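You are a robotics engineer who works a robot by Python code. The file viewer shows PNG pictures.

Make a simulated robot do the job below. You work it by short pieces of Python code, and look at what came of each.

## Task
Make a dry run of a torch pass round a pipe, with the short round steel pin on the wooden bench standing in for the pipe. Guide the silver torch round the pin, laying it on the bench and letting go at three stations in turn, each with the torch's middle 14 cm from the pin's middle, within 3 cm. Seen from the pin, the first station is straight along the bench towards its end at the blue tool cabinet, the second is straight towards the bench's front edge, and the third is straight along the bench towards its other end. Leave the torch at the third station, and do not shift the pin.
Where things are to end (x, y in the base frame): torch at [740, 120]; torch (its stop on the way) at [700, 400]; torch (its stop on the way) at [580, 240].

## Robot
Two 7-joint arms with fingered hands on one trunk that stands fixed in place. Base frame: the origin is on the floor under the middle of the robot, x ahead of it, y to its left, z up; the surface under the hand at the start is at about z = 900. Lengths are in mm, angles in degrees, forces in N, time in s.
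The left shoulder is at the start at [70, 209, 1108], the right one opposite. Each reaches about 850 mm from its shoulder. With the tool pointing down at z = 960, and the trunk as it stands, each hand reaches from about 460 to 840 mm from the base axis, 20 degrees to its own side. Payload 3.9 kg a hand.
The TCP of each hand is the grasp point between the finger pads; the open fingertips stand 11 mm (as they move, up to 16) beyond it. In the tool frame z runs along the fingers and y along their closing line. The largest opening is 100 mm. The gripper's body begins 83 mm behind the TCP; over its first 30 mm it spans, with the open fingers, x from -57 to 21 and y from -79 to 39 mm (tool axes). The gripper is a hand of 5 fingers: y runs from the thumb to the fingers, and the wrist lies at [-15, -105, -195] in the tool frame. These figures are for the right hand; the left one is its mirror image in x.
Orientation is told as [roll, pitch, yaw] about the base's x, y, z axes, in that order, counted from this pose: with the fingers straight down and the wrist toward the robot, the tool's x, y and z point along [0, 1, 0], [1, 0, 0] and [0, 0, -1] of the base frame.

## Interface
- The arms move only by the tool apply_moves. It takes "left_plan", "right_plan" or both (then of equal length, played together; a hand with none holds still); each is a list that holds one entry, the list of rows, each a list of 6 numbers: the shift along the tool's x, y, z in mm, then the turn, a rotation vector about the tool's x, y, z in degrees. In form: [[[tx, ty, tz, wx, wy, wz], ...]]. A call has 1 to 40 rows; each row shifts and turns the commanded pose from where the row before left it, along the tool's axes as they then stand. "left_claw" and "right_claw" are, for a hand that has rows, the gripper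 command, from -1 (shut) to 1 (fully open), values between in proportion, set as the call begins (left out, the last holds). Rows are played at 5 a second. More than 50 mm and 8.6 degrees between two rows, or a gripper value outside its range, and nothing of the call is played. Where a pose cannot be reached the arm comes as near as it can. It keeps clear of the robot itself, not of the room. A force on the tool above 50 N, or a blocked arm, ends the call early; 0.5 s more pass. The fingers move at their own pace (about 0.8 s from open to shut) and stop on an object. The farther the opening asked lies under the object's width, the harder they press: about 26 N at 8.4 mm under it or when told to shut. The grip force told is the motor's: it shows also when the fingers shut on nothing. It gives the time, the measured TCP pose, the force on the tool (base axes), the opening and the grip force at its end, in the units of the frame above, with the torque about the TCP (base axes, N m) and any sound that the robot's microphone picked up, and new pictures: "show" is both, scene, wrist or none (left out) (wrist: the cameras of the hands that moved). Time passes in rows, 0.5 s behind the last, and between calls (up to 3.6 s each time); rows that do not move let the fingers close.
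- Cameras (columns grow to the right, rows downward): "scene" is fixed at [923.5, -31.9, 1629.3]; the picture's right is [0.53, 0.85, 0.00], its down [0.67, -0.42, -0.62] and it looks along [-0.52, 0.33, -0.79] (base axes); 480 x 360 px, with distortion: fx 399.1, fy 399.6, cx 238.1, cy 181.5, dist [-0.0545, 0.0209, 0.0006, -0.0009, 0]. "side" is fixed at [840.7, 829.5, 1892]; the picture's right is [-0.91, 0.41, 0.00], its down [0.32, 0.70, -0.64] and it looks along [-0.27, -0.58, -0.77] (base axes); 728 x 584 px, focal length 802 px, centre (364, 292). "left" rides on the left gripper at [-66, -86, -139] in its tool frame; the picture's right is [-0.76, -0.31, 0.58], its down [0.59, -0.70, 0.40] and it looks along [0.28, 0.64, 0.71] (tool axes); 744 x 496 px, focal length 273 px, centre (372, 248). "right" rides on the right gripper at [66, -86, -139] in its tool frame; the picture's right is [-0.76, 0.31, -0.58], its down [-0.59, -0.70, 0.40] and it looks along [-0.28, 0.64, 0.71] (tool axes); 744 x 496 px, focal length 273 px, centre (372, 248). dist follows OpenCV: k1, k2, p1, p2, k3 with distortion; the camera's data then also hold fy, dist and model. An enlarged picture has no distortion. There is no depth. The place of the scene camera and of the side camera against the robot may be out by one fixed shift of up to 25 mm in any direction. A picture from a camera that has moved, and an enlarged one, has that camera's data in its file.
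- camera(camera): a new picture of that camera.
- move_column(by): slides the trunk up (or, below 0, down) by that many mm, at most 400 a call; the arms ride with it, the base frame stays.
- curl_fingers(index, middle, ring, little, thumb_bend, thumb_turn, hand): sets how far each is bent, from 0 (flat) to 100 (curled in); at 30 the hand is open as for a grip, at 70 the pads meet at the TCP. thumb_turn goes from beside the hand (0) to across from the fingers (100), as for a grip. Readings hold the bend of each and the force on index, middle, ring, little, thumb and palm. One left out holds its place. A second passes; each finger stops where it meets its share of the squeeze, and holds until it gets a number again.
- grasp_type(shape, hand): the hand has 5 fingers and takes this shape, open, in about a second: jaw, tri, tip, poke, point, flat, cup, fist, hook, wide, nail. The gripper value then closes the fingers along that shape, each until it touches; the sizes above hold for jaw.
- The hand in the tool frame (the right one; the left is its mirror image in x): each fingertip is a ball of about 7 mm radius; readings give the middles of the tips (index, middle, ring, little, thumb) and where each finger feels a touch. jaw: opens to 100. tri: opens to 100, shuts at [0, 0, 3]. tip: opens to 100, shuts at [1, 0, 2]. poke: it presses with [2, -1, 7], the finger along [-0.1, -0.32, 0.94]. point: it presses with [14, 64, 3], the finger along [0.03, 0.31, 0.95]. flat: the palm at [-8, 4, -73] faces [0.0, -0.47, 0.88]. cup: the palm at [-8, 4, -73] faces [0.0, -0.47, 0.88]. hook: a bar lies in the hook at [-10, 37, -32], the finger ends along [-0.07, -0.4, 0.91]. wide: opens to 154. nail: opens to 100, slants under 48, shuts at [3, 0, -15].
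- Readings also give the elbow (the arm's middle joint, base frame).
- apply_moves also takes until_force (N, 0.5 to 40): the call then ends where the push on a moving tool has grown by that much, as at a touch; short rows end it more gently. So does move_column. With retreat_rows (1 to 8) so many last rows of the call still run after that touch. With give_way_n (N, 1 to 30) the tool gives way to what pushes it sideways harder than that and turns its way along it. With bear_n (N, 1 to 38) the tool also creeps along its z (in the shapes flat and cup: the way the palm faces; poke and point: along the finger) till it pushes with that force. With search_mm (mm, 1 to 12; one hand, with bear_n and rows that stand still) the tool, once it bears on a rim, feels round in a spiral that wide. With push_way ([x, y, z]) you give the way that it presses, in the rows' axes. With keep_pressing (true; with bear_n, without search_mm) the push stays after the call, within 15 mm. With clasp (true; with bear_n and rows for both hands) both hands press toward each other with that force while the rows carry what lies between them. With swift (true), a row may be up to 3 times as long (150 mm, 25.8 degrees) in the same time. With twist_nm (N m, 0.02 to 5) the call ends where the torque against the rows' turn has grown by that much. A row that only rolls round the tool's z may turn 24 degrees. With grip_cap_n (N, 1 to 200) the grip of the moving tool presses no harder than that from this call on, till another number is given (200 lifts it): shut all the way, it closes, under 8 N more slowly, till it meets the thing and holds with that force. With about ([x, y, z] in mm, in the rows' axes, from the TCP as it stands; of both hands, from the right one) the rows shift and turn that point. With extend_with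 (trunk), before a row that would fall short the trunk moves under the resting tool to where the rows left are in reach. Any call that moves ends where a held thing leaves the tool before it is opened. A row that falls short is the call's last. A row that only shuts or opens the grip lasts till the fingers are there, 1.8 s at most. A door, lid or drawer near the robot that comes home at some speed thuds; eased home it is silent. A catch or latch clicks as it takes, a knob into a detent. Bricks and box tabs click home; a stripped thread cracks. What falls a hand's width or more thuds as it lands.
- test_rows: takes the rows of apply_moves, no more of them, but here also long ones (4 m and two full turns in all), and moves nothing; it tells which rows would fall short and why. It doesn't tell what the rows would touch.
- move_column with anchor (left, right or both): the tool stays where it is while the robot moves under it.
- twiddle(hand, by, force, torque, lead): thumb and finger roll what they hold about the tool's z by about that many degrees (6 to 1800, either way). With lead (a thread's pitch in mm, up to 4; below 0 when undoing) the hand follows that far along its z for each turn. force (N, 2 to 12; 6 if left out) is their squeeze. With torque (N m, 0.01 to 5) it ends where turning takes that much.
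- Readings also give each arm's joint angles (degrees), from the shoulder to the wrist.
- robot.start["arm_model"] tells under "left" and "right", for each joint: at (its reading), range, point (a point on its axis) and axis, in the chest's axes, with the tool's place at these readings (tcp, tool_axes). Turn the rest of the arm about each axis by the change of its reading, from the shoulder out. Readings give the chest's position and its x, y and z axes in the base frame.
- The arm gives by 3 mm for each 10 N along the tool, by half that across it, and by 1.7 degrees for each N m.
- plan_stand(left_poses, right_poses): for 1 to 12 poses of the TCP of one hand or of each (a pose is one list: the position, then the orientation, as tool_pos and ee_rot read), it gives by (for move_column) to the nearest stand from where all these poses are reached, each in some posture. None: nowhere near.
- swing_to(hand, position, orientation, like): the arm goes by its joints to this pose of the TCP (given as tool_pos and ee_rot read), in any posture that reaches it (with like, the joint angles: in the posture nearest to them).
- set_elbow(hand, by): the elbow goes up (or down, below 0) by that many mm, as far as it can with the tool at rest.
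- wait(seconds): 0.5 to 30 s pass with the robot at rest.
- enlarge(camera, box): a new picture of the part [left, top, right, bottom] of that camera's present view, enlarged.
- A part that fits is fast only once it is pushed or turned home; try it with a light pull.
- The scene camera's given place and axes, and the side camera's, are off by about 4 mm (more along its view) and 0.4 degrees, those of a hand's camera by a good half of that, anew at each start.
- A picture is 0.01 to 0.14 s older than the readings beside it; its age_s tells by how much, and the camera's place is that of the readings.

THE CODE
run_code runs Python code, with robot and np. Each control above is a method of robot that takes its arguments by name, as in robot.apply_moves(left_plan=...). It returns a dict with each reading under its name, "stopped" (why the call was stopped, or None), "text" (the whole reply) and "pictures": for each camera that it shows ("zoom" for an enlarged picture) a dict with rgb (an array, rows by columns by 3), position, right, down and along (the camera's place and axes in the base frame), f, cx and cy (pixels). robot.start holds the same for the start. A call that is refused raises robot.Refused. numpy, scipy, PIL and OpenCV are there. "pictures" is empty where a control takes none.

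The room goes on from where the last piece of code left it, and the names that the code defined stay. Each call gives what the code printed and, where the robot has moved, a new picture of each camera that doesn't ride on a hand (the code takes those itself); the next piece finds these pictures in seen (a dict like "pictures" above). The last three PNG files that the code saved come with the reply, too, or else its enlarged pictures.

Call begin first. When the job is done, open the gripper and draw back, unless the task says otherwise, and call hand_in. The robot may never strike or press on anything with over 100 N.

Request:
begin()

```text
The code runs in /workdir/runs/start0.
time_s: 0.0
left_tool_pos: [446.1, 400.3, 1202.3]
left_ee_rot: [0.0, 0.0, 18.4]
left_wrist_force: [-0.4, 0.4, 0.4]
left_moment: [-0.02, 0.0, -0.02]
left_opening: 99.5
left_finger_force: 0.0
left_shape: jaw
left_bend: [30.0, 30.0, 30.0, 30.0, 30.0, 98.0]
left_finger forces: [0.0, 0.0, 0.0, 0.0, 0.0, 0.0]
left_fingertips: [[-6.5, 54.6, -0.5], [11.2, 56.7, 4.5], [28.2, 57.8, 0.1], [43.3, 54.2, -21.0], [0.0, -58.0, 3.0]]
left_joint angles: [167.3, 79.3, 56.4, 104.4, -48.1, -124.1, 80.2]
left_elbow: [100.0, 489.2, 1178.7]
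right_tool_pos: [546.6, 0.3, 1134.3]
right_ee_rot: [0.1, 0.0, 18.4]
right_wrist_force: [-0.6, 0.1, -0.2]
right_moment: [-0.01, 0.0, -0.02]
right_opening: 99.9
right_finger_force: 0.0
right_shape: jaw
right_bend: [30.0, 30.0, 30.0, 30.0, 30.0, 98.0]
right_finger forces: [0.0, 0.1, 0.0, 0.0, 0.0, 0.0]
right_fingertips: [[6.3, 54.6, 0.1], [-11.7, 56.9, 3.7], [-27.1, 56.9, 0.0], [-42.8, 53.0, -20.5], [-0.6, -58.6, 2.9]]
right_joint angles: [141.6, 27.1, 63.9, 94.4, 89.4, 72.1, -155.6]
right_elbow: [246.3, -316.4, 1313.4]
trunk travel left (down, up): [-750.0, 90.0]
chest position: [0.0, -0.8, 1107.4]
chest axes: [[1.0, 0.0, 0.0], [0.0, 1.0, 0.0], [0.0, 0.0, 1.0]]
at 0 s; pictures: scene, side
```

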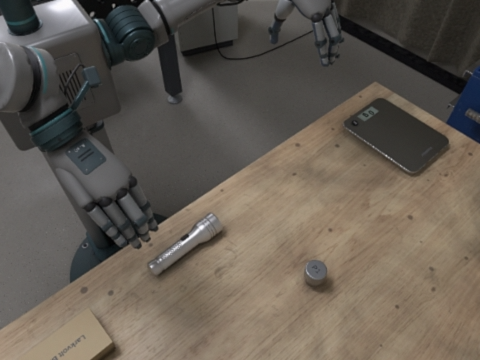

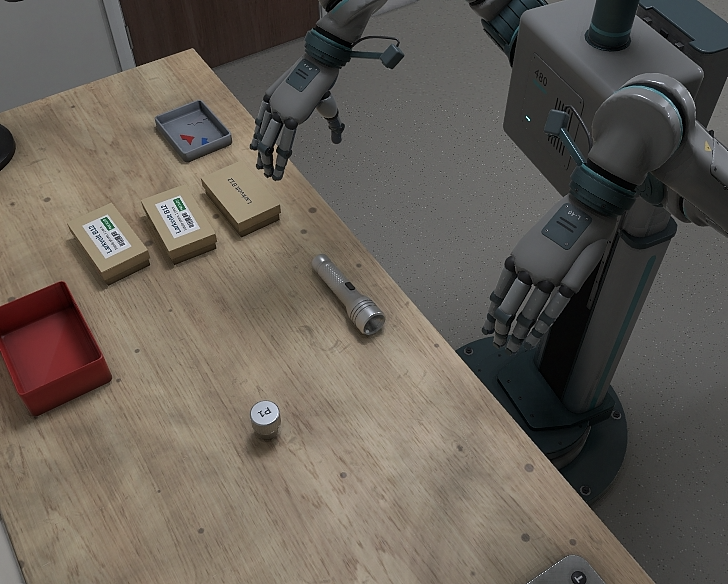

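```python
import numpy as np, cv2
from PIL import Image
st=robot.start
print(st.keys())
for k,v in st['pictures'].items():
    print(k,{a:b for a,b in v.items() if a!='rgb'})
print(st['arm_model'])
z1=robot.enlarge(camera='side',box=[290,235,410,355])
z2=robot.enlarge(camera='scene',box=[130,195,240,295])
z3=robot.enlarge(camera='side',box=[225,380,305,460])
for z in (z1,z2,z3):
    p=z['pictures']['zoom']; print({a:b for a,b in p.items() if a!='rgb'}, p['rgb'].shape)
```

```text
dict_keys(['stopped', 'text', 'time_s', 'left_tool_pos', 'left_ee_rot', 'left_wrist_force', 'left_moment', 'left_opening', 'left_finger_force', 'left_shape', 'left_bend', 'left_finger forces', 'left_fingertips', 'left_joint angles', 'left_elbow', 'right_tool_pos', 'right_ee_rot', 'right_wrist_force', 'right_moment', 'right_opening', 'right_finger_force', 'right_shape', 'right_bend', 'right_finger forces', 'right_fingertips', 'right_joint angles', 'right_elbow', 'trunk travel left (down, up)', 'chest position', 'chest axes', 'pictures', 'arm_model'])
scene {'position': array([ 923.5,  -31.9, 1629.3]), 'right': array([0.5316, 0.847 , 0.    ]), 'down': array([ 0.6654, -0.4176, -0.6187]), 'along': array([-0.524 ,  0.3289, -0.7856]), 'f': 399.1, 'cx': 238.1, 'cy': 181.5, 'fy': 399.6, 'dist': array([-0.0545,  0.0209,  0.0006, -0.0009,  0.    ]), 'model': 'radial', 'age_s': 0.043}
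right {'position': array([ 444.1,   35.3, 1272.8]), 'right': array([ 0.53  , -0.622 ,  0.5764]), 'down': array([-0.4805, -0.7803, -0.4002]), 'along': array([ 0.6986, -0.0649, -0.7125]), 'f': 272.7, 'cx': 372.0, 'cy': 248.0, 'age_s': 0.037}
left {'position': array([ 385.5,  309.3, 1341. ]), 'right': array([-0.0524, -0.8154, -0.5764]), 'down': array([-0.8535,  0.3363, -0.398 ]), 'along': array([ 0.5184,  0.4712, -0.7136]), 'f': 272.7, 'cx': 372.0, 'cy': 248.0, 'age_s': 0.05}
side {'position': array([ 840.7,  829.5, 1892. ]), 'right': array([-0.9103,  0.4139,  0.    ]), 'down': array([ 0.3175,  0.6983, -0.6415]), 'along': array([-0.2655, -0.584 , -0.7671]), 'f': 802.3, 'cx': 364.0, 'cy': 292.0, 'age_s': 0.023}
{'left': {'at': [167.33, 79.26, 56.37, 104.39, -48.05, -124.09, 80.18], 'range': [[-66.0, 170.0], [-23.0, 147.0], [-147.0, 147.0], [2.0, 144.0], [-164.0, 164.0], [-164.0, 164.0], [-172.0, 172.0]], 'point': [[70.0, 139.5, 0.0], [70.0, 208.7, 0.0], [73.5, 293.7, 15.7], [103.1, 487.2, 72.5], [183.7, 471.8, 148.5], [341.0, 381.4, 288.3], [372.4, 391.9, 244.3]], 'axis': [[0.0, -1.0, 0.0], [-0.9757, 0.0, 0.2193], [-0.0409, -0.9825, -0.1818], [0.6931, 0.1032, -0.7135], [-0.687, 0.3945, -0.6103], [-0.8855, -0.4505, -0.114], [-0.571, -0.1901, 0.7986]], 'slides': [False, False, False, False, False, False, False], 'tcp': [445.6, 400.4, 93.3], 'tool_axes': [[-0.3159, 0.9488, 0.0], [0.9488, 0.3159, 0.0], [0.0, 0.0, -1.0]]}, 'right': {'at': [141.61, 27.11, 63.87, 94.44, 89.44, 72.12, -155.56], 'range': [[-66.0, 170.0], [-23.0, 147.0], [-147.0, 147.0], [2.0, 144.0], [-164.0, 164.0], [-164.0, 164.0], [-172.0, 172.0]], 'point': [[70.0, -139.5, 0.0], [70.0, -208.8, 0.0], [117.8, -248.1, 60.3], [247.0, -316.3, 202.4], [324.5, -238.3, 222.5], [451.6, -47.7, 220.9], [483.0, -37.2, 177.0]],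 'axis': [[0.0, -1.0, 0.0], [0.7838, 0.0, -0.621], [0.5527, -0.4557, 0.6977], [-0.5792, 0.392, 0.7148], [0.5547, 0.832, -0.0068], [-0.2349, 0.7527, -0.615], [0.571, 0.1902, -0.7986]], 'slides': [False, False, False, False, False, False, False], 'tcp': [546.7, -0.2, 25.9], 'tool_axes': [[-0.3159, 0.9488, 0.0001], [0.9488, 0.3159, 0.0], [0.0, 0.0001, -1.0]]}}
{'position': array([ 840.7,  829.5, 1892. ]), 'right': array([-0.9103,  0.4139,  0.    ]), 'down': array([ 0.3175,  0.6983, -0.6415]), 'along': array([-0.2655, -0.584 , -0.7671]), 'f': 3904.3, 'cx': 432.1, 'cy': 277.4, 'age_s': 0.023} (584, 728, 3)
{'position': array([ 923.5,  -31.9, 1629.3]), 'right': array([0.5316, 0.847 , 0.    ]), 'down': array([ 0.6654, -0.4176, -0.6187]), 'along': array([-0.524 ,  0.3289, -0.7856]), 'f': 1421.5, 'cx': 430.2, 'cy': -48.2, 'age_s': 0.043} (358, 480, 3)
{'position': array([ 840.7,  829.5, 1892. ]), 'right': array([-0.9103,  0.4139,  0.    ]), 'down': array([ 0.3175,  0.6983, -0.6415]), 'along': array([-0.2655, -0.584 , -0.7671]), 'f': 5856.5, 'cx': 1086.7, 'cy': -642.4, 'age_s': 0.023} (584, 728, 3)
at 0 s; pictures: 002_zoom.png, 003_zoom.png, 004_zoom.png
```

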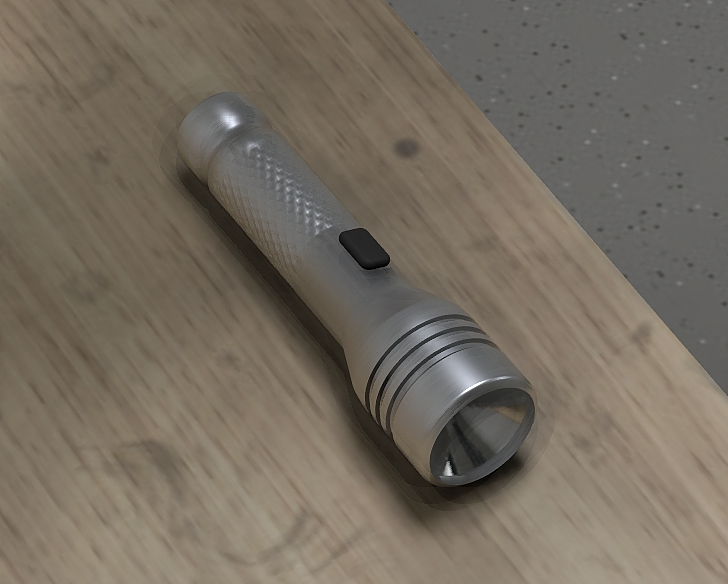

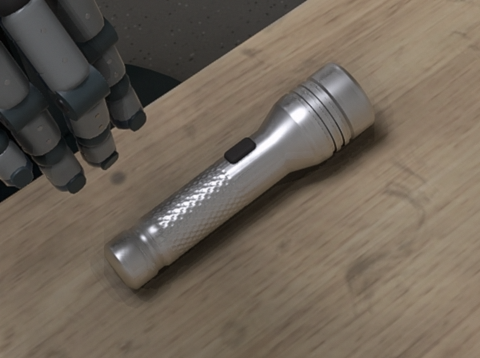

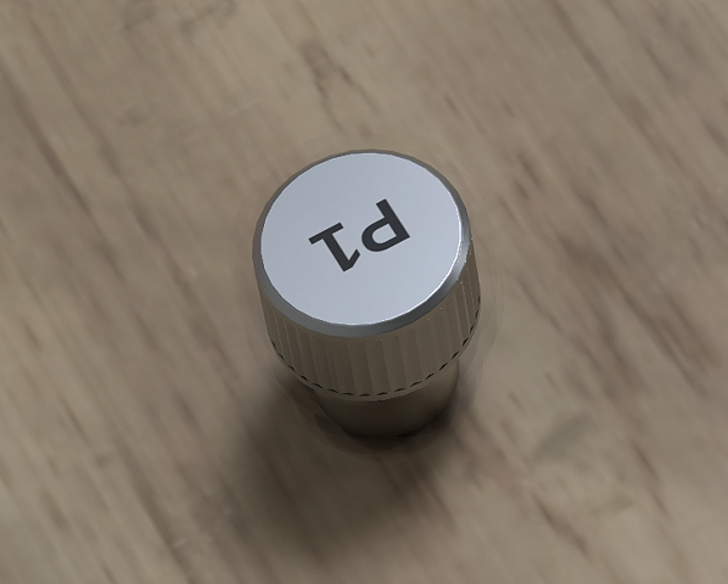

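```python
def ray(p,u,v):
    if 'dist' in p and p.get('dist') is not None:
        K=np.array([[p['f'],0,p['cx']],[0,p.get('fy',p['f']),p['cy']],[0,0,1]])
        x,y=cv2.undistortPoints(np.array([[[u,v]]],float),K,np.array(p['dist']))[0,0]
    else:
        x=(u-p['cx'])/p['f']; y=(v-p['cy'])/p['f']
    d=np.array(p['along'])+x*np.array(p['right'])+y*np.array(p['down'])
    return np.array(p['position'],float), d/np.linalg.norm(d)
def onz(p,u,v,z):
    o,d=ray(p,u,v); return o+d*(z-o[2])/d[2]
def tri(*obs):
    A=np.zeros((3,3));b=np.zeros(3);R=[]
    for p,u,v in obs:
        o,d=ray(p,u,v);M=np.eye(3)-np.outer(d,d);A+=M;b+=M@o;R.append((o,M))
    x=np.linalg.solve(A,b)
    return x,[round(float(np.linalg.norm(M@(x-o))),1) for o,M in R]
def proj(p,X):
    r=np.array(X,float)-p['position']
    x=r@p['right']/(r@p['along']);y=r@p['down']/(r@p['along'])
    if p.get('dist') is not None:
        k1,k2,p1,p2,k3=p['dist'];r2=x*x+y*y;s=1+k1*r2+k2*r2*r2+k3*r2**3
        x,y=x*s+2*p1*x*y+p2*(r2+2*x*x), y*s+p1*(r2+2*y*y)+2*p2*x*y
    return np.array([p['cx']+p['f']*x,p['cy']+p.get('fy',p['f'])*y])
np.set_printoptions(precision=1,suppress=True)
P=st['pictures']
Z1,Z2,Z3=[z['pictures']['zoom'] for z in (z1,z2,z3)]
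print('switch',tri((Z1,364,246),(Z2,239,149)))
print('pin top',tri((Z3,361,238),(P['scene'],316,269)))
for c,pts in (('side',[(193,48),(400,284),(650,567)]),('scene',[(0,328),(180,211),(376,83)])):
    for u,v in pts: print(c,onz(P[c],u,v,900))
print('head',onz(Z1,483,431,920),'tail',onz(Z1,215,125,914), onz(Z2,350,93,920),onz(Z2,123,268,914))
Image.fromarray(P['left']['rgb']).save('l.png');Image.fromarray(P['right']['rgb']).save('r.png')
```

```text
switch (array([529.2,  90.7, 948.2]), [0.9, 0.9])
pin top (array([727. , 259.3, 963.9]), [0.9, 0.9])
side [ 549.3 -704.6  900. ]
side [437.1  83.1 900. ]
side [357.1 631.4 900. ]
scene [ 494.2 -277.9  900. ]
scene [439.  121.3 900. ]
scene [341.3 809.8 900. ]
head [515.8 153.4 920. ] tail [541.2  -6.4 914. ] [514.9 168.8 920. ] [543.2   9.1 914. ]
at 0 s; pictures: l.png, r.png
```

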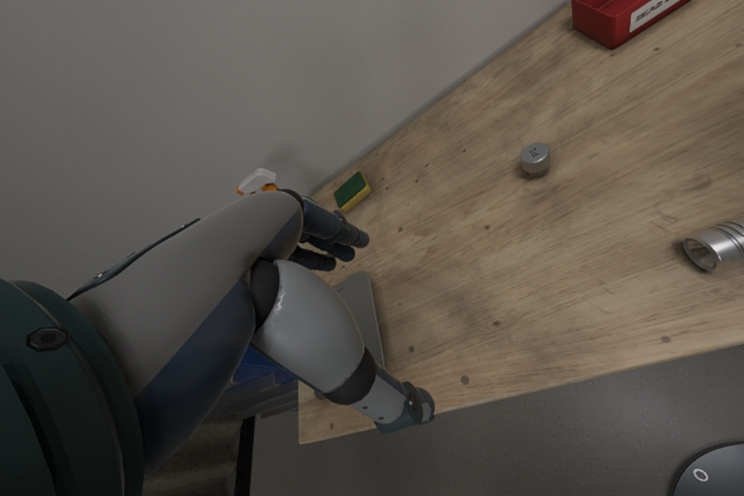

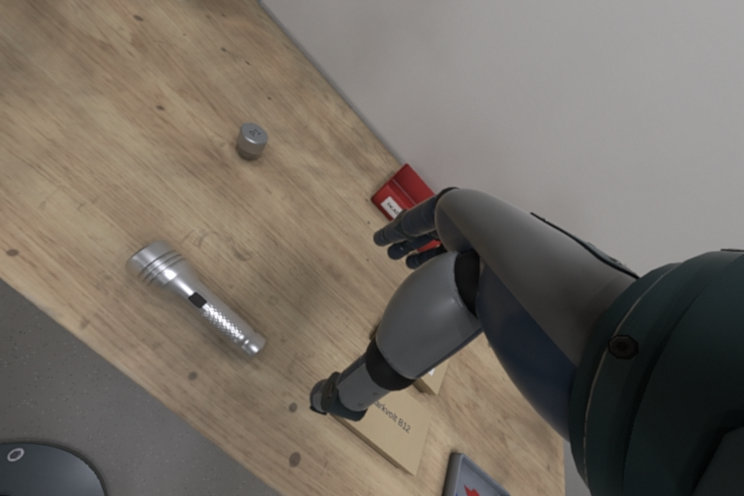

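```python
za=robot.enlarge(camera='right',box=[110,225,290,370])['pictures']['zoom']
zb=robot.enlarge(camera='right',box=[215,110,290,170])['pictures']['zoom']
zc=robot.enlarge(camera='left',box=[500,130,575,190])['pictures']['zoom']
for p in (za,zb,zc): print({a:b for a,b in p.items() if a!='rgb'}, p['rgb'].shape)
```

```text
{'position': array([ 444.1,   35.3, 1272.8]), 'right': array([ 0.5, -0.6,  0.6]), 'down': array([-0.5, -0.8, -0.4]), 'along': array([ 0.7, -0.1, -0.7]), 'f': 932.9, 'cx': 960.4, 'cy': 78.7, 'age_s': 0.037} (496, 744, 3)
{'position': array([ 444.1,   35.3, 1272.8]), 'right': array([ 0.5, -0.6,  0.6]), 'down': array([-0.5, -0.8, -0.4]), 'along': array([ 0.7, -0.1, -0.7]), 'f': 2254.6, 'cx': 1359.9, 'cy': 1140.8, 'age_s': 0.037} (496, 744, 3)
{'position': array([ 385.5,  309.3, 1341. ]), 'right': array([-0.1, -0.8, -0.6]), 'down': array([-0.9,  0.3, -0.4]), 'along': array([ 0.5,  0.5, -0.7]), 'f': 2254.6, 'cx': -996.1, 'cy': 975.5, 'age_s': 0.05} (496, 744, 3)
at 0 s; pictures: 005_zoom.png, 006_zoom.png, 007_zoom.png
```

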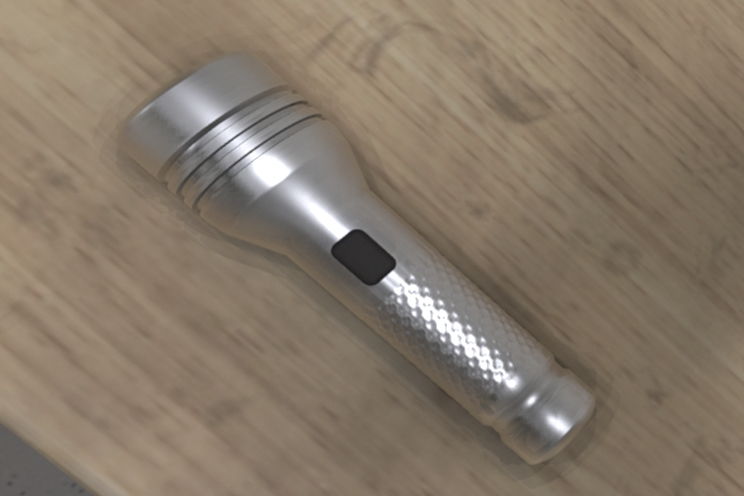

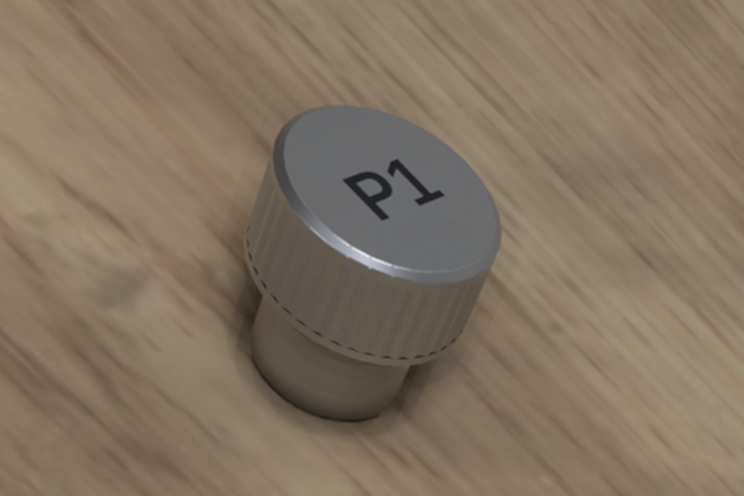

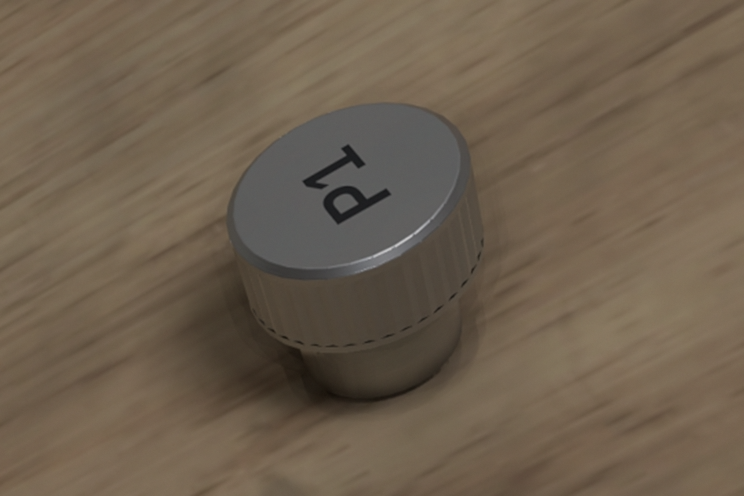

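```python
print('pin hand',tri((zb,391,190),(zc,347,184)))
print('P corner hand',tri((zb,342,180),(zc,338,225)), 'P foot',tri((zb,386,218),(zc,388,192)))
# knots on bench
print('knot A',tri((P['left'],667,339),(P['right'],12,253)))
print('knotA side/scene',tri((P['side'],460,448),(P['scene'],221,190)))
print('switch hand z948',onz(za,363,257,948),onz(za,363,257,935))
print('pin base',onz(zb,335,368,900),onz(zc,382,340,900))
for c,pts in (('left',[(300,444),(550,391),(740,344)]),('right',[(2,281),(150,396),(278,493)])):
    for u,v in pts: print(c,onz(P[c],u,v,900))
Image.fromarray(P['scene']['rgb']).resize((1440,1080),Image.BICUBIC).save('s.png')
Image.fromarray(P['side']['rgb']).resize((1456,1168),Image.BICUBIC).save('sd.png')
```

```text
pin hand (array([720.3, 252.8, 949.5]), [0.8, 0.8])
P corner hand (array([712.9, 256.9, 948.9]), [0.5, 0.5]) P foot (array([715. , 247.7, 949.3]), [0.5, 0.5])
knot A (array([440. , 220.5, 902.5]), [1.7, 1.7])
knotA side/scene (array([389.6, 290.7, 745. ]), [49.4, 49.4])
switch hand z948 [519.1  87.  948. ] [522.1  89.1 935. ]
pin base [721.2 251.4 900. ] [721.6 252.9 900. ]
left [343.2 792.3 900. ]
left [397.9 348.5 900. ]
left [425.3 171.2 900. ]
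right [425.1 200.7 900. ]
right [445.8  40.1 900. ]
right [ 468.8 -126.5  900. ]
at 0 s; pictures: s.png, sd.png
```

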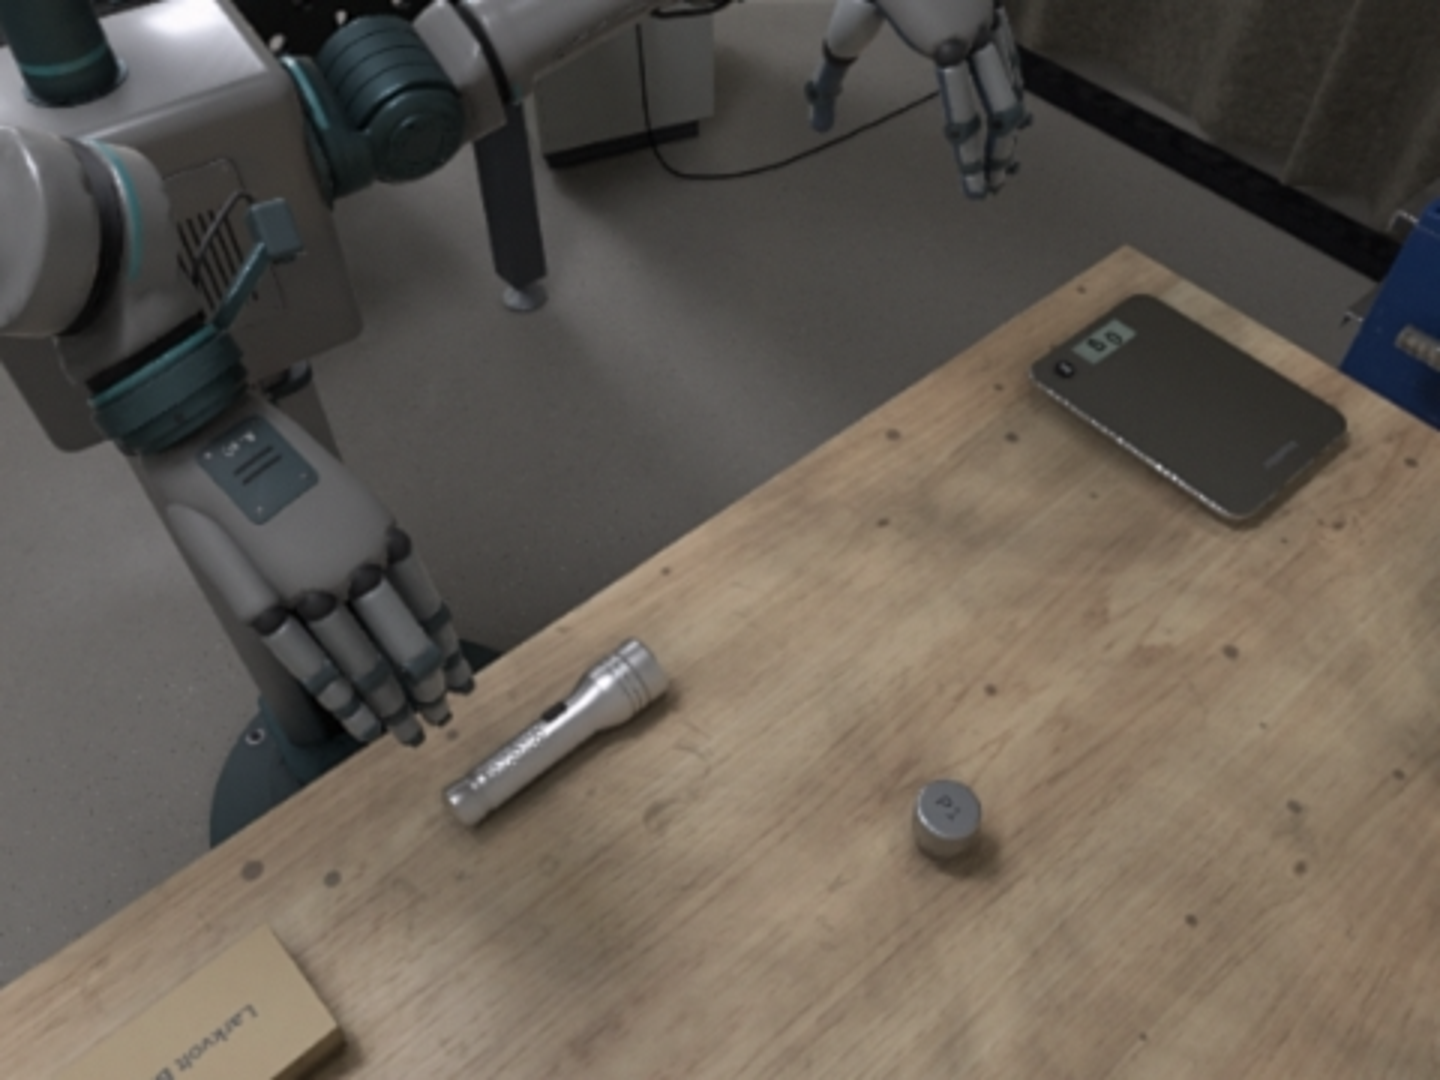

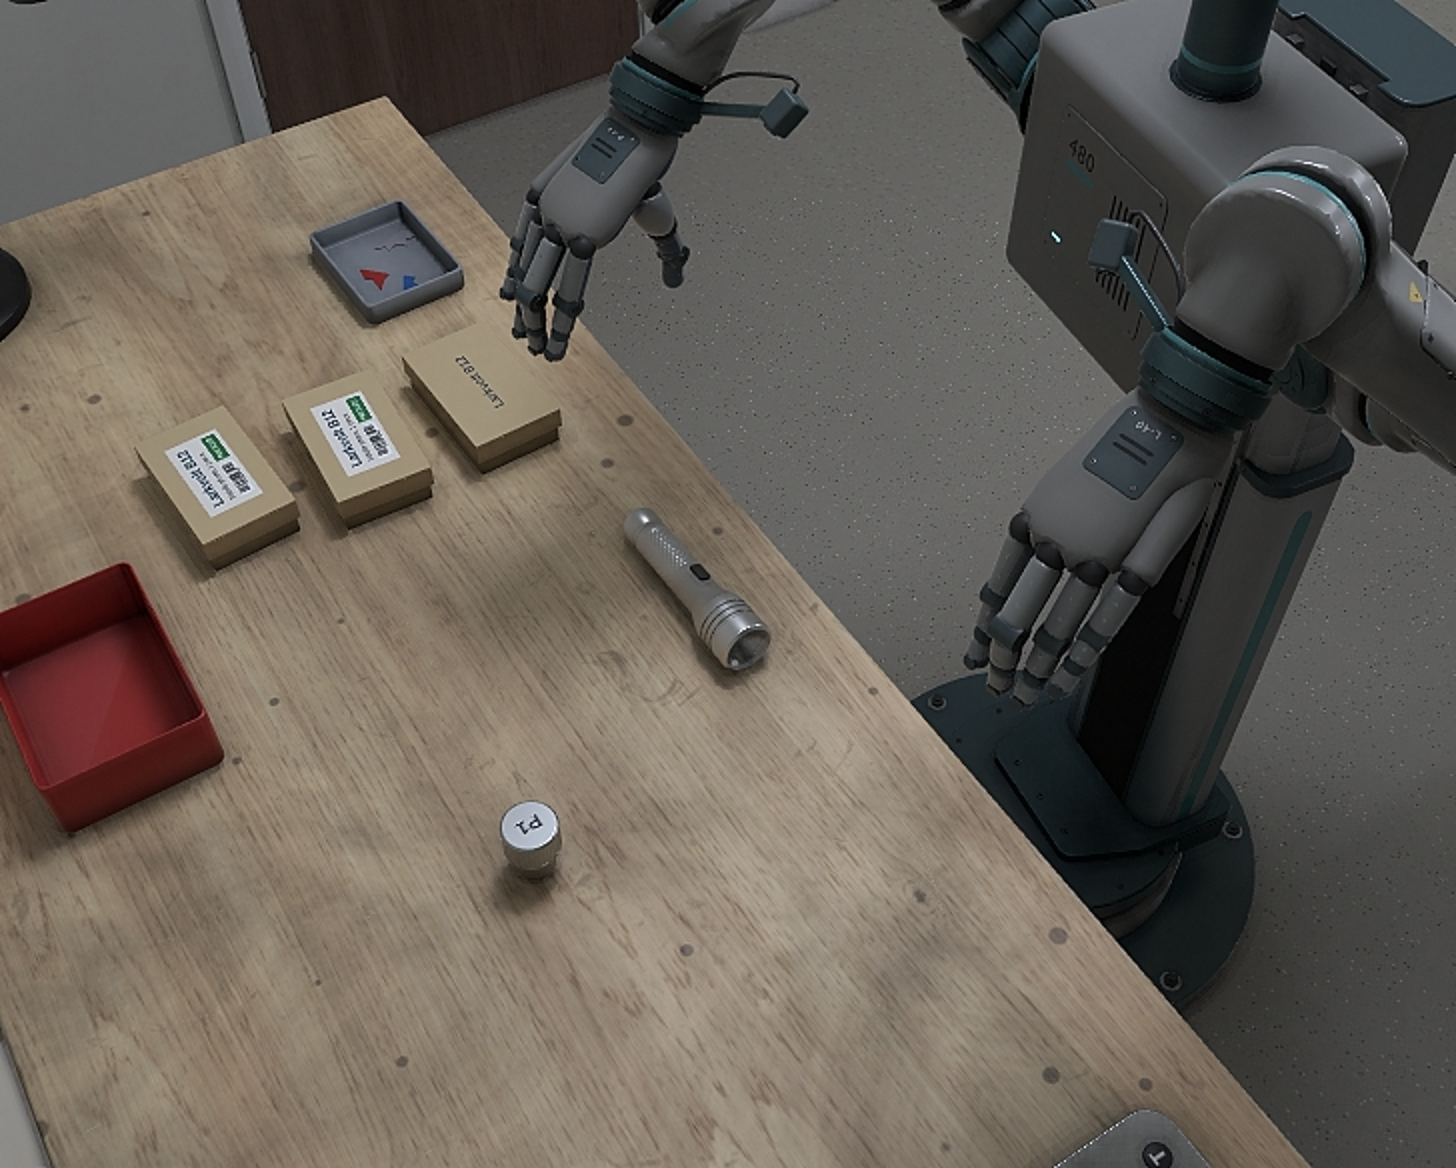

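```python
from scipy.spatial.transform import Rotation as Rot
SH=np.array([6.7,6.2,14.2])
def fx(p):
    q=dict(p); q['position']=np.array(p['position'])-SH; return q
print('switch',tri((fx(Z1),364,246),(fx(Z2),239,149),(za,363,257)))
print('head',tri((fx(Z1),483,431),(za,182,92)))
print('tail',tri((fx(Z2),121,267),(za,565,432)))
print('knot',tri((fx(P['side']),873/2,691/2),(fx(P['scene']),666/3,571/3),(P['left'],667,339),(P['right'],12,253)))
R0=np.array([[0,1,0],[1,0,0],[0,0,-1]],float).T
def Rm(rpy): return Rot.from_euler('xyz',rpy,degrees=True).as_matrix()@R0
last=dict(st)
def pose(h): return np.array(last[h+'_tool_pos'],float),Rm(last[h+'_ee_rot'])
def rows_to(p,R,wps,step=30,astep=6):
    rows=[]
    for q,rpy in wps:
        q=np.array(q,float);Q=Rm(rpy)
        rv=Rot.from_matrix(R.T@Q).as_rotvec(degrees=True)
        n=max(1,int(np.ceil(max(np.linalg.norm(q-p)/step,np.linalg.norm(rv)/astep))))
        d=(q-p)/n; dR=Rot.from_rotvec(rv/n,degrees=True).as_matrix()
        for i in range(n):
            rows.append([float(x) for x in list(R.T@d)+list(rv/n)]); R=R@dR
        p=q
    return rows
def rep(r,h='left'):
    global last
    last=r
    print('t',r['time_s'],'stopped',r['stopped'],'pos',r[h+'_tool_pos'],'rot',r[h+'_ee_rot'],'F',r[h+'_wrist_force'],'M',r[h+'_moment'],'open',r[h+'_opening'],'grip',r[h+'_finger_force'],'ff',r[h+'_finger forces'],'elbow',r[h+'_elbow'],'chest',r['chest position'][2])
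    for l in r['text'].split('\n'):
        if 'sound' in l or 'short' in l: print('   !!',l)
    return r
o=[0,0,9.5]
print(robot.plan_stand(left_poses=[[528,65,917]+o,[702,385,917]+o,[582,227,917]+o,[742,107,917]+o,[742,107,1030]+o,[528,65,1030]+o])['text'])
p,R=pose('left')
rows=rows_to(p,R,[([528,65,1050],o),([528,65,917],o),([528,65,1000],o),([600,330,1000],o),([702,385,1000],o),([702,385,917],o),([702,385,1000],o),([582,227,1000],o),([582,227,917],o),([582,227,1000],o),([742,107,1000],o),([742,107,917],o)],step=1000,astep=90)
print(robot.test_rows(left_plan=[rows])['text'])
p,R=pose('right')
rr=rows_to(p,R,[([480,-380,1150],[0,0,0])],step=40)
print(robot.test_rows(right_plan=[rr])['text'])
```

```text
switch (array([522.7,  86.4, 935.4]), [1.1, 2.3, 2.7])
head (array([516.2, 162.6, 927.8]), [0.3, 0.3])
tail (array([540. ,   2.6, 908.2]), [0.9, 0.9])
knot (array([440.2, 219.7, 899.7]), [0.6, 2.3, 1.6, 2.7])
by: 0.0
left hand would fall short: row 1 (row 1: the arm would meet the other arm; short by 30.0 mm and 1.0 degrees; another posture of the arm reaches the last pose; with extend_with the robot looks for a place from which the rows are in reach)
left fingertips at the last pose, as now bent (base frame): [[797.0, 110.0, 916.0], [796.0, 127.0, 912.0], [794.0, 144.0, 916.0], [788.0, 159.0, 937.0], [684.0, 98.0, 913.0]]
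right hand would fall short: row 8, 9, 10 (row 8: joint 1, 7 at its end (1 is at the shoulder); short by 41.0 mm and 1.0 degrees; another posture of the arm reaches the last pose; with extend_with the robot looks for a place from which the rows are in reach)
right fingertips at the last pose, as now bent (base frame): [[535.0, -375.0, 1151.0], [537.0, -392.0, 1147.0], [537.0, -409.0, 1151.0], [533.0, -424.0, 1172.0], [422.0, -381.0, 1148.0]]
at 0 s; pictures: scene, side
```

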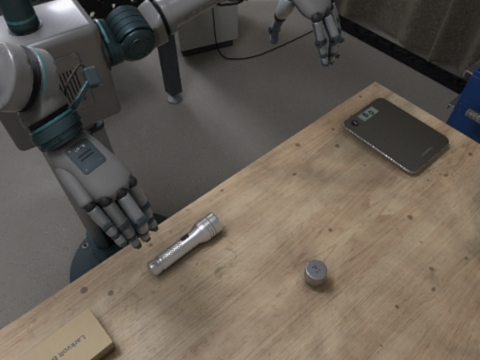

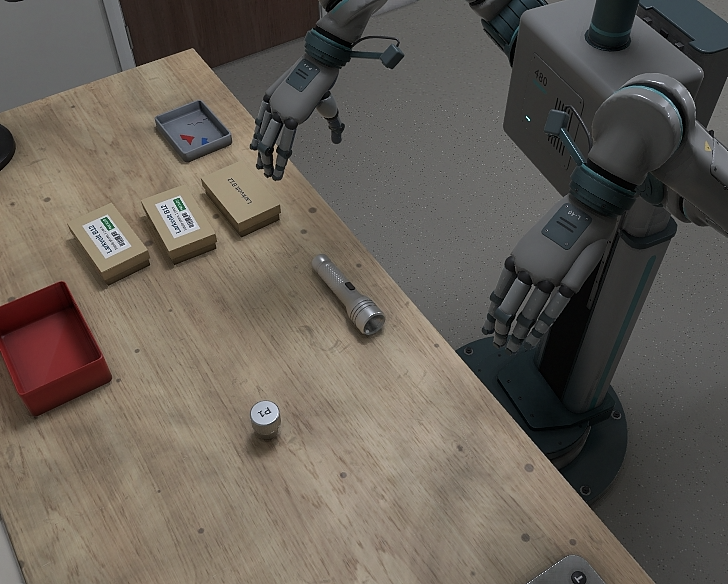

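```python
p,R=pose('right')
for tgt in (([560,-320,1134],[0,0,0]),([560,-300,1134],[0,0,18]),([580,-280,1120],[0,0,10])):
    rr=rows_to(p,R,[tgt],step=35)
    t=robot.test_rows(right_plan=[rr])['text']; print(tgt,t)
    if 'fall short' not in t.split('\n')[0] or 'no row' in t:
        rep(robot.apply_moves(right_plan=[rr]),'right'); break
p,R=pose('left')
rows=rows_to(p,R,[([528,65,1050],o),([528,65,917],o),([528,65,1000],o),([600,330,1000],o),([702,385,1000],o),([702,385,917],o),([702,385,1000],o),([582,227,1000],o),([582,227,917],o),([582,227,1000],o),([742,107,1000],o),([742,107,917],o)],step=1000,astep=90)
print(robot.test_rows(left_plan=[rows])['text'])
```

```text
([560, -320, 1134], [0, 0, 0]) right hand would fall short: row 10 (row 10: joint 7 at its end (1 is at the shoulder); short by 29.0 mm and 2.0 degrees; another posture of the arm reaches the last pose; with extend_with the robot looks for a place from which the rows are in reach)
right fingertips at the last pose, as now bent (base frame): [[615.0, -314.0, 1135.0], [617.0, -331.0, 1131.0], [617.0, -348.0, 1135.0], [613.0, -363.0, 1156.0], [502.0, -320.0, 1132.0]]
([560, -300, 1134], [0, 0, 18]) right hand would fall short: row 5, 6, 7, 8, 9 (row 5: joint 7 at its end (1 is at the shoulder); short by 14.0 mm and 0.0 degrees; another posture of the arm reaches the last pose; with extend_with the robot looks for a place from which the rows are in reach)
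right fingertips at the last pose, as now bent (base frame): [[611.0, -278.0, 1134.0], [618.0, -293.0, 1130.0], [623.0, -310.0, 1135.0], [624.0, -325.0, 1156.0], [505.0, -319.0, 1131.0]]
([580, -280, 1120], [0, 0, 10]) right hand would fall short: row 7, 8, 9 (row 7: joint 7 at its end (1 is at the shoulder); short by 17.0 mm and 0.0 degrees; another posture of the arm reaches the last pose; with extend_with the robot looks for a place from which the rows are in reach)
right fingertips at the last pose, as now bent (base frame): [[633.0, -265.0, 1120.0], [638.0, -281.0, 1116.0], [641.0, -298.0, 1120.0], [640.0, -314.0, 1141.0], [523.0, -291.0, 1117.0]]
left hand would fall short: row 1 (row 1: the arm would meet the other arm; short by 30.0 mm and 1.0 degrees; another posture of the arm reaches the last pose; with extend_with the robot looks for a place from which the rows are in reach)
left fingertips at the last pose, as now bent (base frame): [[797.0, 110.0, 916.0], [796.0, 127.0, 912.0], [794.0, 144.0, 916.0], [788.0, 159.0, 937.0], [684.0, 98.0, 913.0]]
at 0 s; pictures: scene, side
```

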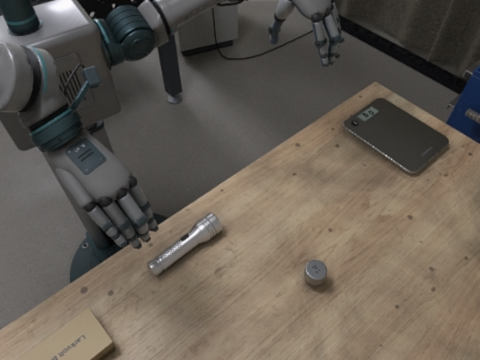

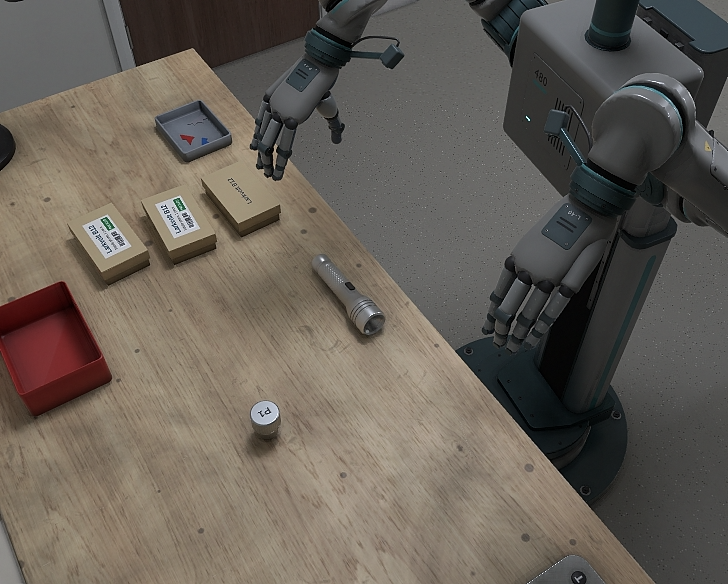

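```python
p,R=pose('right')
for tgt in (([560,-300,1134],[0,0,-20]),([560,-280,1134],[0,0,-10]),([600,-280,1120],[0,0,-30])):
    rr=rows_to(p,R,[tgt],step=30,astep=5)
    t=robot.test_rows(right_plan=[rr])['text']; print(tgt,t)
    if 'would fall short' not in t:
        rep(robot.apply_moves(right_plan=[rr]),'right'); break
p,R=pose('left')
rows=rows_to(p,R,[([528,65,1050],o),([528,65,917],o),([528,65,1000],o),([600,330,1000],o),([702,385,1000],o),([702,385,917],o),([702,385,1000],o),([582,227,1000],o),([582,227,917],o),([582,227,1000],o),([742,107,1000],o),([742,107,917],o)],step=1000,astep=90)
print(robot.test_rows(left_plan=[rows])['text'])
```

```text
([560, -300, 1134], [0, 0, -20]) every row is in reach
right fingertips at the last pose, as now bent (base frame): [[614.0, -314.0, 1135.0], [610.0, -330.0, 1131.0], [604.0, -346.0, 1135.0], [595.0, -359.0, 1156.0], [506.0, -281.0, 1132.0]]
t 2.7 stopped None pos [558.4, -300.6, 1135.2] rot [-0.2, 0.2, -20.1] F [-0.5, -0.1, 0.5] M [-0.02, 0.01, 0.03] open 99.9 grip 0.1 ff [0.1, 0.0, 0.0, 0.0, 0.0, 0.0] elbow [155.9, -427.2, 1279.4] chest 1107.4
every row is in reach
left fingertips at the last pose, as now bent (base frame): [[797.0, 110.0, 916.0], [796.0, 127.0, 912.0], [794.0, 144.0, 916.0], [788.0, 159.0, 937.0], [684.0, 98.0, 913.0]]
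at 3 s; pictures: scene, side
```

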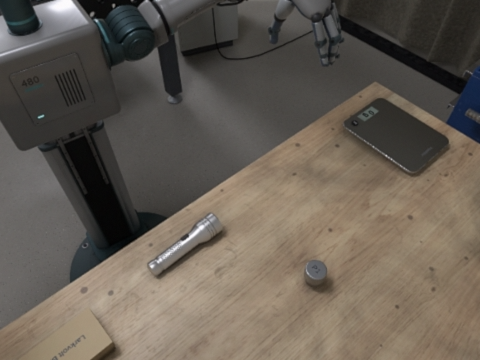

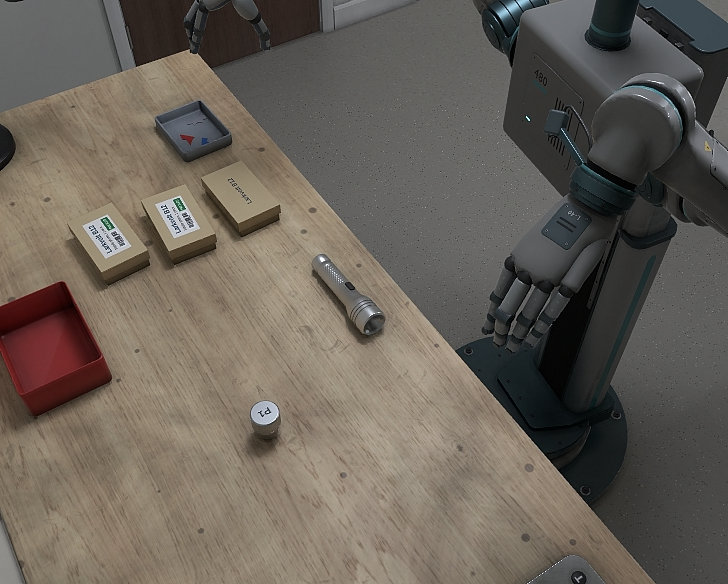

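```python
def go(wps,step=30,astep=5,h='left',**kw):
    p,R=pose(h)
    rows=rows_to(p,R,wps,step,astep)
    t=robot.test_rows(**{h+'_plan':[rows]})['text']
    if 'would fall short' in t:
        print('NOT MOVED',t); return None
    return rep(robot.apply_moves(**{h+'_plan':[rows]},**kw),h)
r=go([([528,75,1020],o)],show='wrist')
print(r['left_joint angles'])
L1=r['pictures']['left']; Image.fromarray(L1['rgb']).save('l.png')
uv=proj(L1,[528,82,918]);print(uv)
zl=robot.enlarge(camera='left',box=[int(uv[0]-135),int(uv[1]-90),int(uv[0]+135),int(uv[1]+90)])['pictures']['zoom']
Image.fromarray(zl['rgb']).save('lz.png')
```

```text
t 5.8 stopped None pos [527.8, 75.0, 1019.2] rot [0.2, 0.1, 9.6] F [-0.2, 0.6, 0.7] M [0.0, -0.01, -0.02] open 99.5 grip 0.0 ff [0.0, 0.0, 0.0, 0.1, 0.0, 0.0] elbow [260.1, 365.0, 1263.7] chest 1107.3
[132.4, 37.8, 62.9, 114.0, -71.9, -86.0, 109.3]
[433.4 333.1]
at 6 s; pictures: scene, side, l.png, lz.png
```

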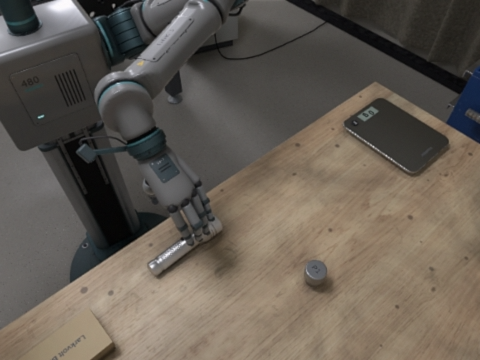

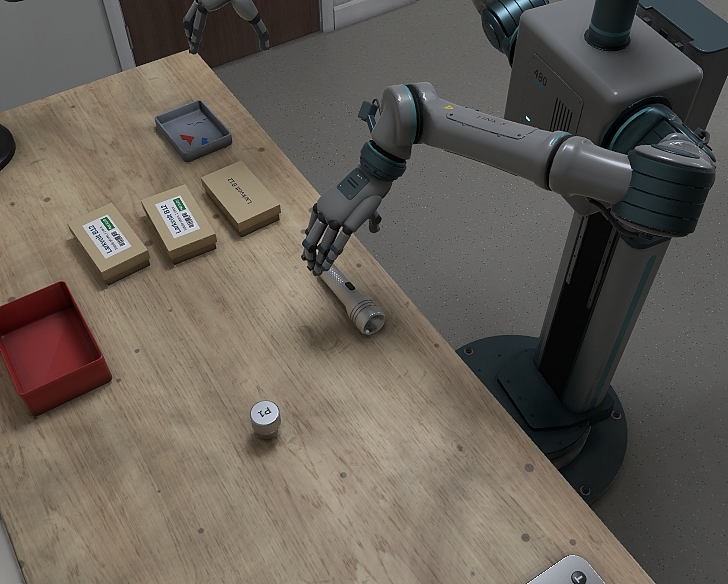

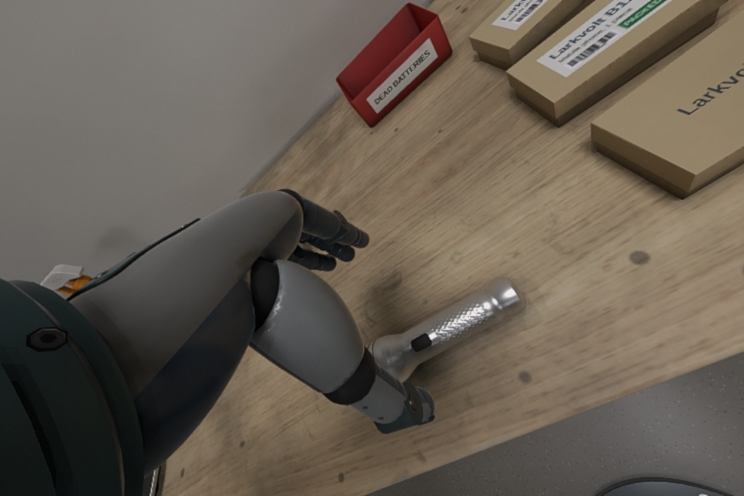

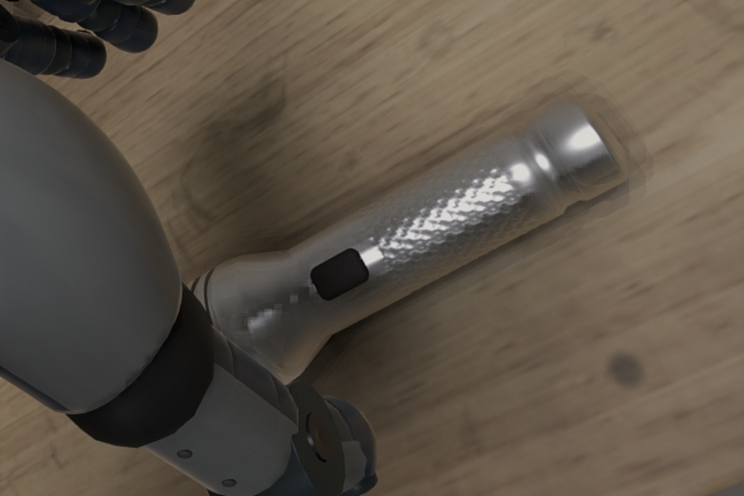

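```python
from scipy.optimize import least_squares
obs=[(zl,[(310,239),(400,195),(500,141),(350,327),(450,275),(555,217)]),
     (za,[(385,203),(470,283),(545,354),(300,269),(400,352),(480,421)]),
     (fx(Z1),[(212,195),(290,287),(280,138),(340,208)]),(fx(Z2),[(165,203),(215,163),(180,260),(260,197)])]
def res(x):
    A=np.array([x[0],0,x[1]]);B=np.array([x[2],160,x[3]]);u=(B-A)/np.linalg.norm(B-A);out=[]
    for k,(p,pts) in enumerate(obs):
        for uv in pts:
            o_,d=ray(p,*uv);n=np.cross(u,d);n/=np.linalg.norm(n);out.append((abs((o_-A)@n)-x[4])*(1 if k<2 else .5))
    return out
s=least_squares(res,[540,914,516,922,14]);print(s.x,np.array(s.fun))
A=np.array([s.x[0],0,s.x[1]]);B=np.array([s.x[2],160,s.x[3]]);u=(B-A)/np.linalg.norm(B-A)
print('yaw',np.degrees(np.arctan2(-u[0],u[1])),'tilt',np.degrees(np.arcsin(u[2])))
def along(p,uv):
    o_,d=ray(p,*uv);t=np.linalg.lstsq(np.c_[u,-d],o_-A,rcond=None)[0];return A+u*t[0]
print('tail',along(zl,(598,139)),along(za,(564,432)),'head',along(za,(182,92)),along(fx(Z1),(483,431)),'neck',along(za,(329,225)),along(zl,(310,293)))
print('switch',tri((zl,340,274),(za,363,257),(fx(Z1),364,246)))
```

```text
[538.9 907.6 517.6 917.1  14.6] [-0.4 -1.9 -2.2  1.9  1.6  0.4  2.1  1.6  1.  -0.8 -1.7 -2.  -0.8 -1.
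  0.9  0.9 -0.6  0.3  1.   0.2]
yaw 7.580394817938687 tilt 3.3884069751260317
tail [538.2   5.3 907.9] [538.4   3.5 907.8] head [516.8 166.3 917.5] [518.  157.1 917. ] neck [524.7 107.1 914. ] [524.2 110.6 914.2]
switch (array([521. ,  87.8, 937.1]), [2.4, 1.0, 2.1])
at 6 s; pictures: none, as the robot has not moved
```

```python
def projN(p,X):
    r=X-np.array(p['position']);w=r@p['along']
    x=r@p['right']/w;y=r@p['down']/w
    if p.get('dist') is not None:
        k1,k2,p1,p2,k3=p['dist'];r2=x*x+y*y;s=1+k1*r2+k2*r2*r2+k3*r2**3
        x,y=x*s+2*p1*x*y+p2*(r2+2*x*x), y*s+p1*(r2+2*y*y)+2*p2*x*y
    return p['cx']+p['f']*x,p['cy']+p.get('fy',p['f'])*y
def ortho(p,z,xr,yr,s=2,grid=20):
    xs=np.arange(xr[1],xr[0],-1/s);ys=np.arange(yr[1],yr[0],-1/s)
    Y,X=np.meshgrid(ys,xs);u_,v_=projN(p,np.dstack([X,Y,np.full_like(X,z)]))
    im=cv2.remap(np.ascontiguousarray(p['rgb']),(u_-.5).astype('f4'),(v_-.5).astype('f4'),cv2.INTER_LINEAR)
    if grid:
        for x in range(int(np.ceil(xr[0]/grid))*grid,xr[1],grid):
            for y in range(int(np.ceil(yr[0]/grid))*grid,yr[1],grid):
                cv2.circle(im,(int((yr[1]-y)*s),int((xr[1]-x)*s)),1,(255,0,0),-1)
            cv2.putText(im,str(x),(0,int((xr[1]-x)*s)),0,.35,(0,0,255))
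        for y in range(int(np.ceil(yr[0]/grid))*grid,yr[1],grid): cv2.putText(im,str(y),(int((yr[1]-y)*s)-10,10),0,.35,(0,0,255))
    return im
ims=[ortho(p,917,(460,590),(-30,200),3) for p in (zl,za,fx(Z1),fx(Z2))]
Image.fromarray(np.vstack([np.hstack(ims[:2]),np.hstack(ims[2:])])).save('o.png')
# knot near the torch
print(tri((zl,626,370),(P['right'],192,375.5),(fx(Z1),406,148),(fx(Z2),118,177)))
for p,uv in ((zl,(626,370)),(P['right'],(192,375.5)),(fx(Z1),(406,148)),(fx(Z2),(118,177))): print(onz(p,*uv,900))
```

```text
(array([480.1,  26.6, 899.3]), [3.2, 3.1, 2.7, 3.6])
[477.2  28.  900. ]
[480.2  29.7 900. ]
[480.1  23.7 900. ]
[483.6  24.  900. ]
at 6 s; pictures: o.png
```

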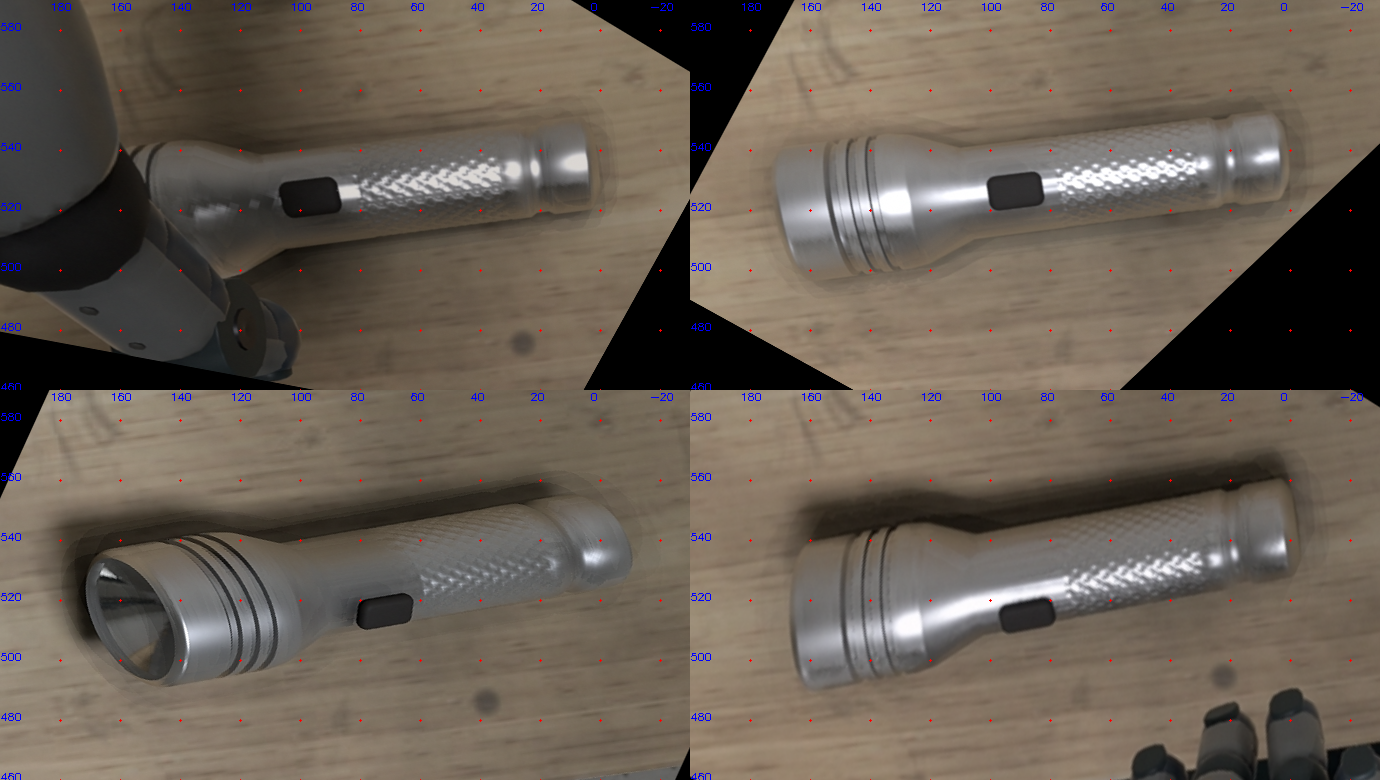

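```python
o=[0,0,7.4]
r=go([([528.5,74,965],o)],step=15,left_claw=0.25)
print(r['left_fingertips'])
r=go([([528.5,74,923],o)],step=6,until_force=4,show='wrist')
print(r['left_fingertips'])
Image.fromarray(r['pictures']['left']['rgb']).save('l.png')
Image.fromarray(robot.enlarge(camera='side',box=[270,200,430,350])['pictures']['zoom']['rgb']).save('a.png')
Image.fromarray(robot.enlarge(camera='scene',box=[120,185,250,295])['pictures']['zoom']['rgb']).save('b.png')
```

```text
t 7.1 stopped None pos [528.3, 74.9, 964.9] rot [-0.1, 0.0, 7.3] F [0.2, -0.8, 0.8] M [0.03, 0.0, 0.01] open 63.9 grip 0.2 ff [0.0, 0.1, 0.0, 0.0, 0.0, 0.1] elbow [273.5, 367.5, 1242.5] chest 1107.3
[[-6.5, 36.8, 3.1], [11.3, 36.9, 3.6], [26.8, 39.0, 0.9], [43.1, 40.2, -14.4], [-0.5, -39.3, 3.1]]
t 9.1 stopped None pos [529.4, 72.2, 922.6] rot [-0.1, 0.0, 7.3] F [0.8, 0.6, -0.2] M [0.01, 0.0, -0.01] open 63.6 grip 0.1 ff [0.0, 0.1, 0.1, 0.0, 0.0, 0.0] elbow [283.4, 363.0, 1226.0] chest 1107.6
[[-6.4, 38.6, 3.7], [11.0, 37.4, 3.8], [26.8, 39.0, 0.9], [43.3, 39.4, -14.4], [-0.5, -39.3, 3.1]]
at 9 s; pictures: scene, side, l.png, a.png, b.png
```

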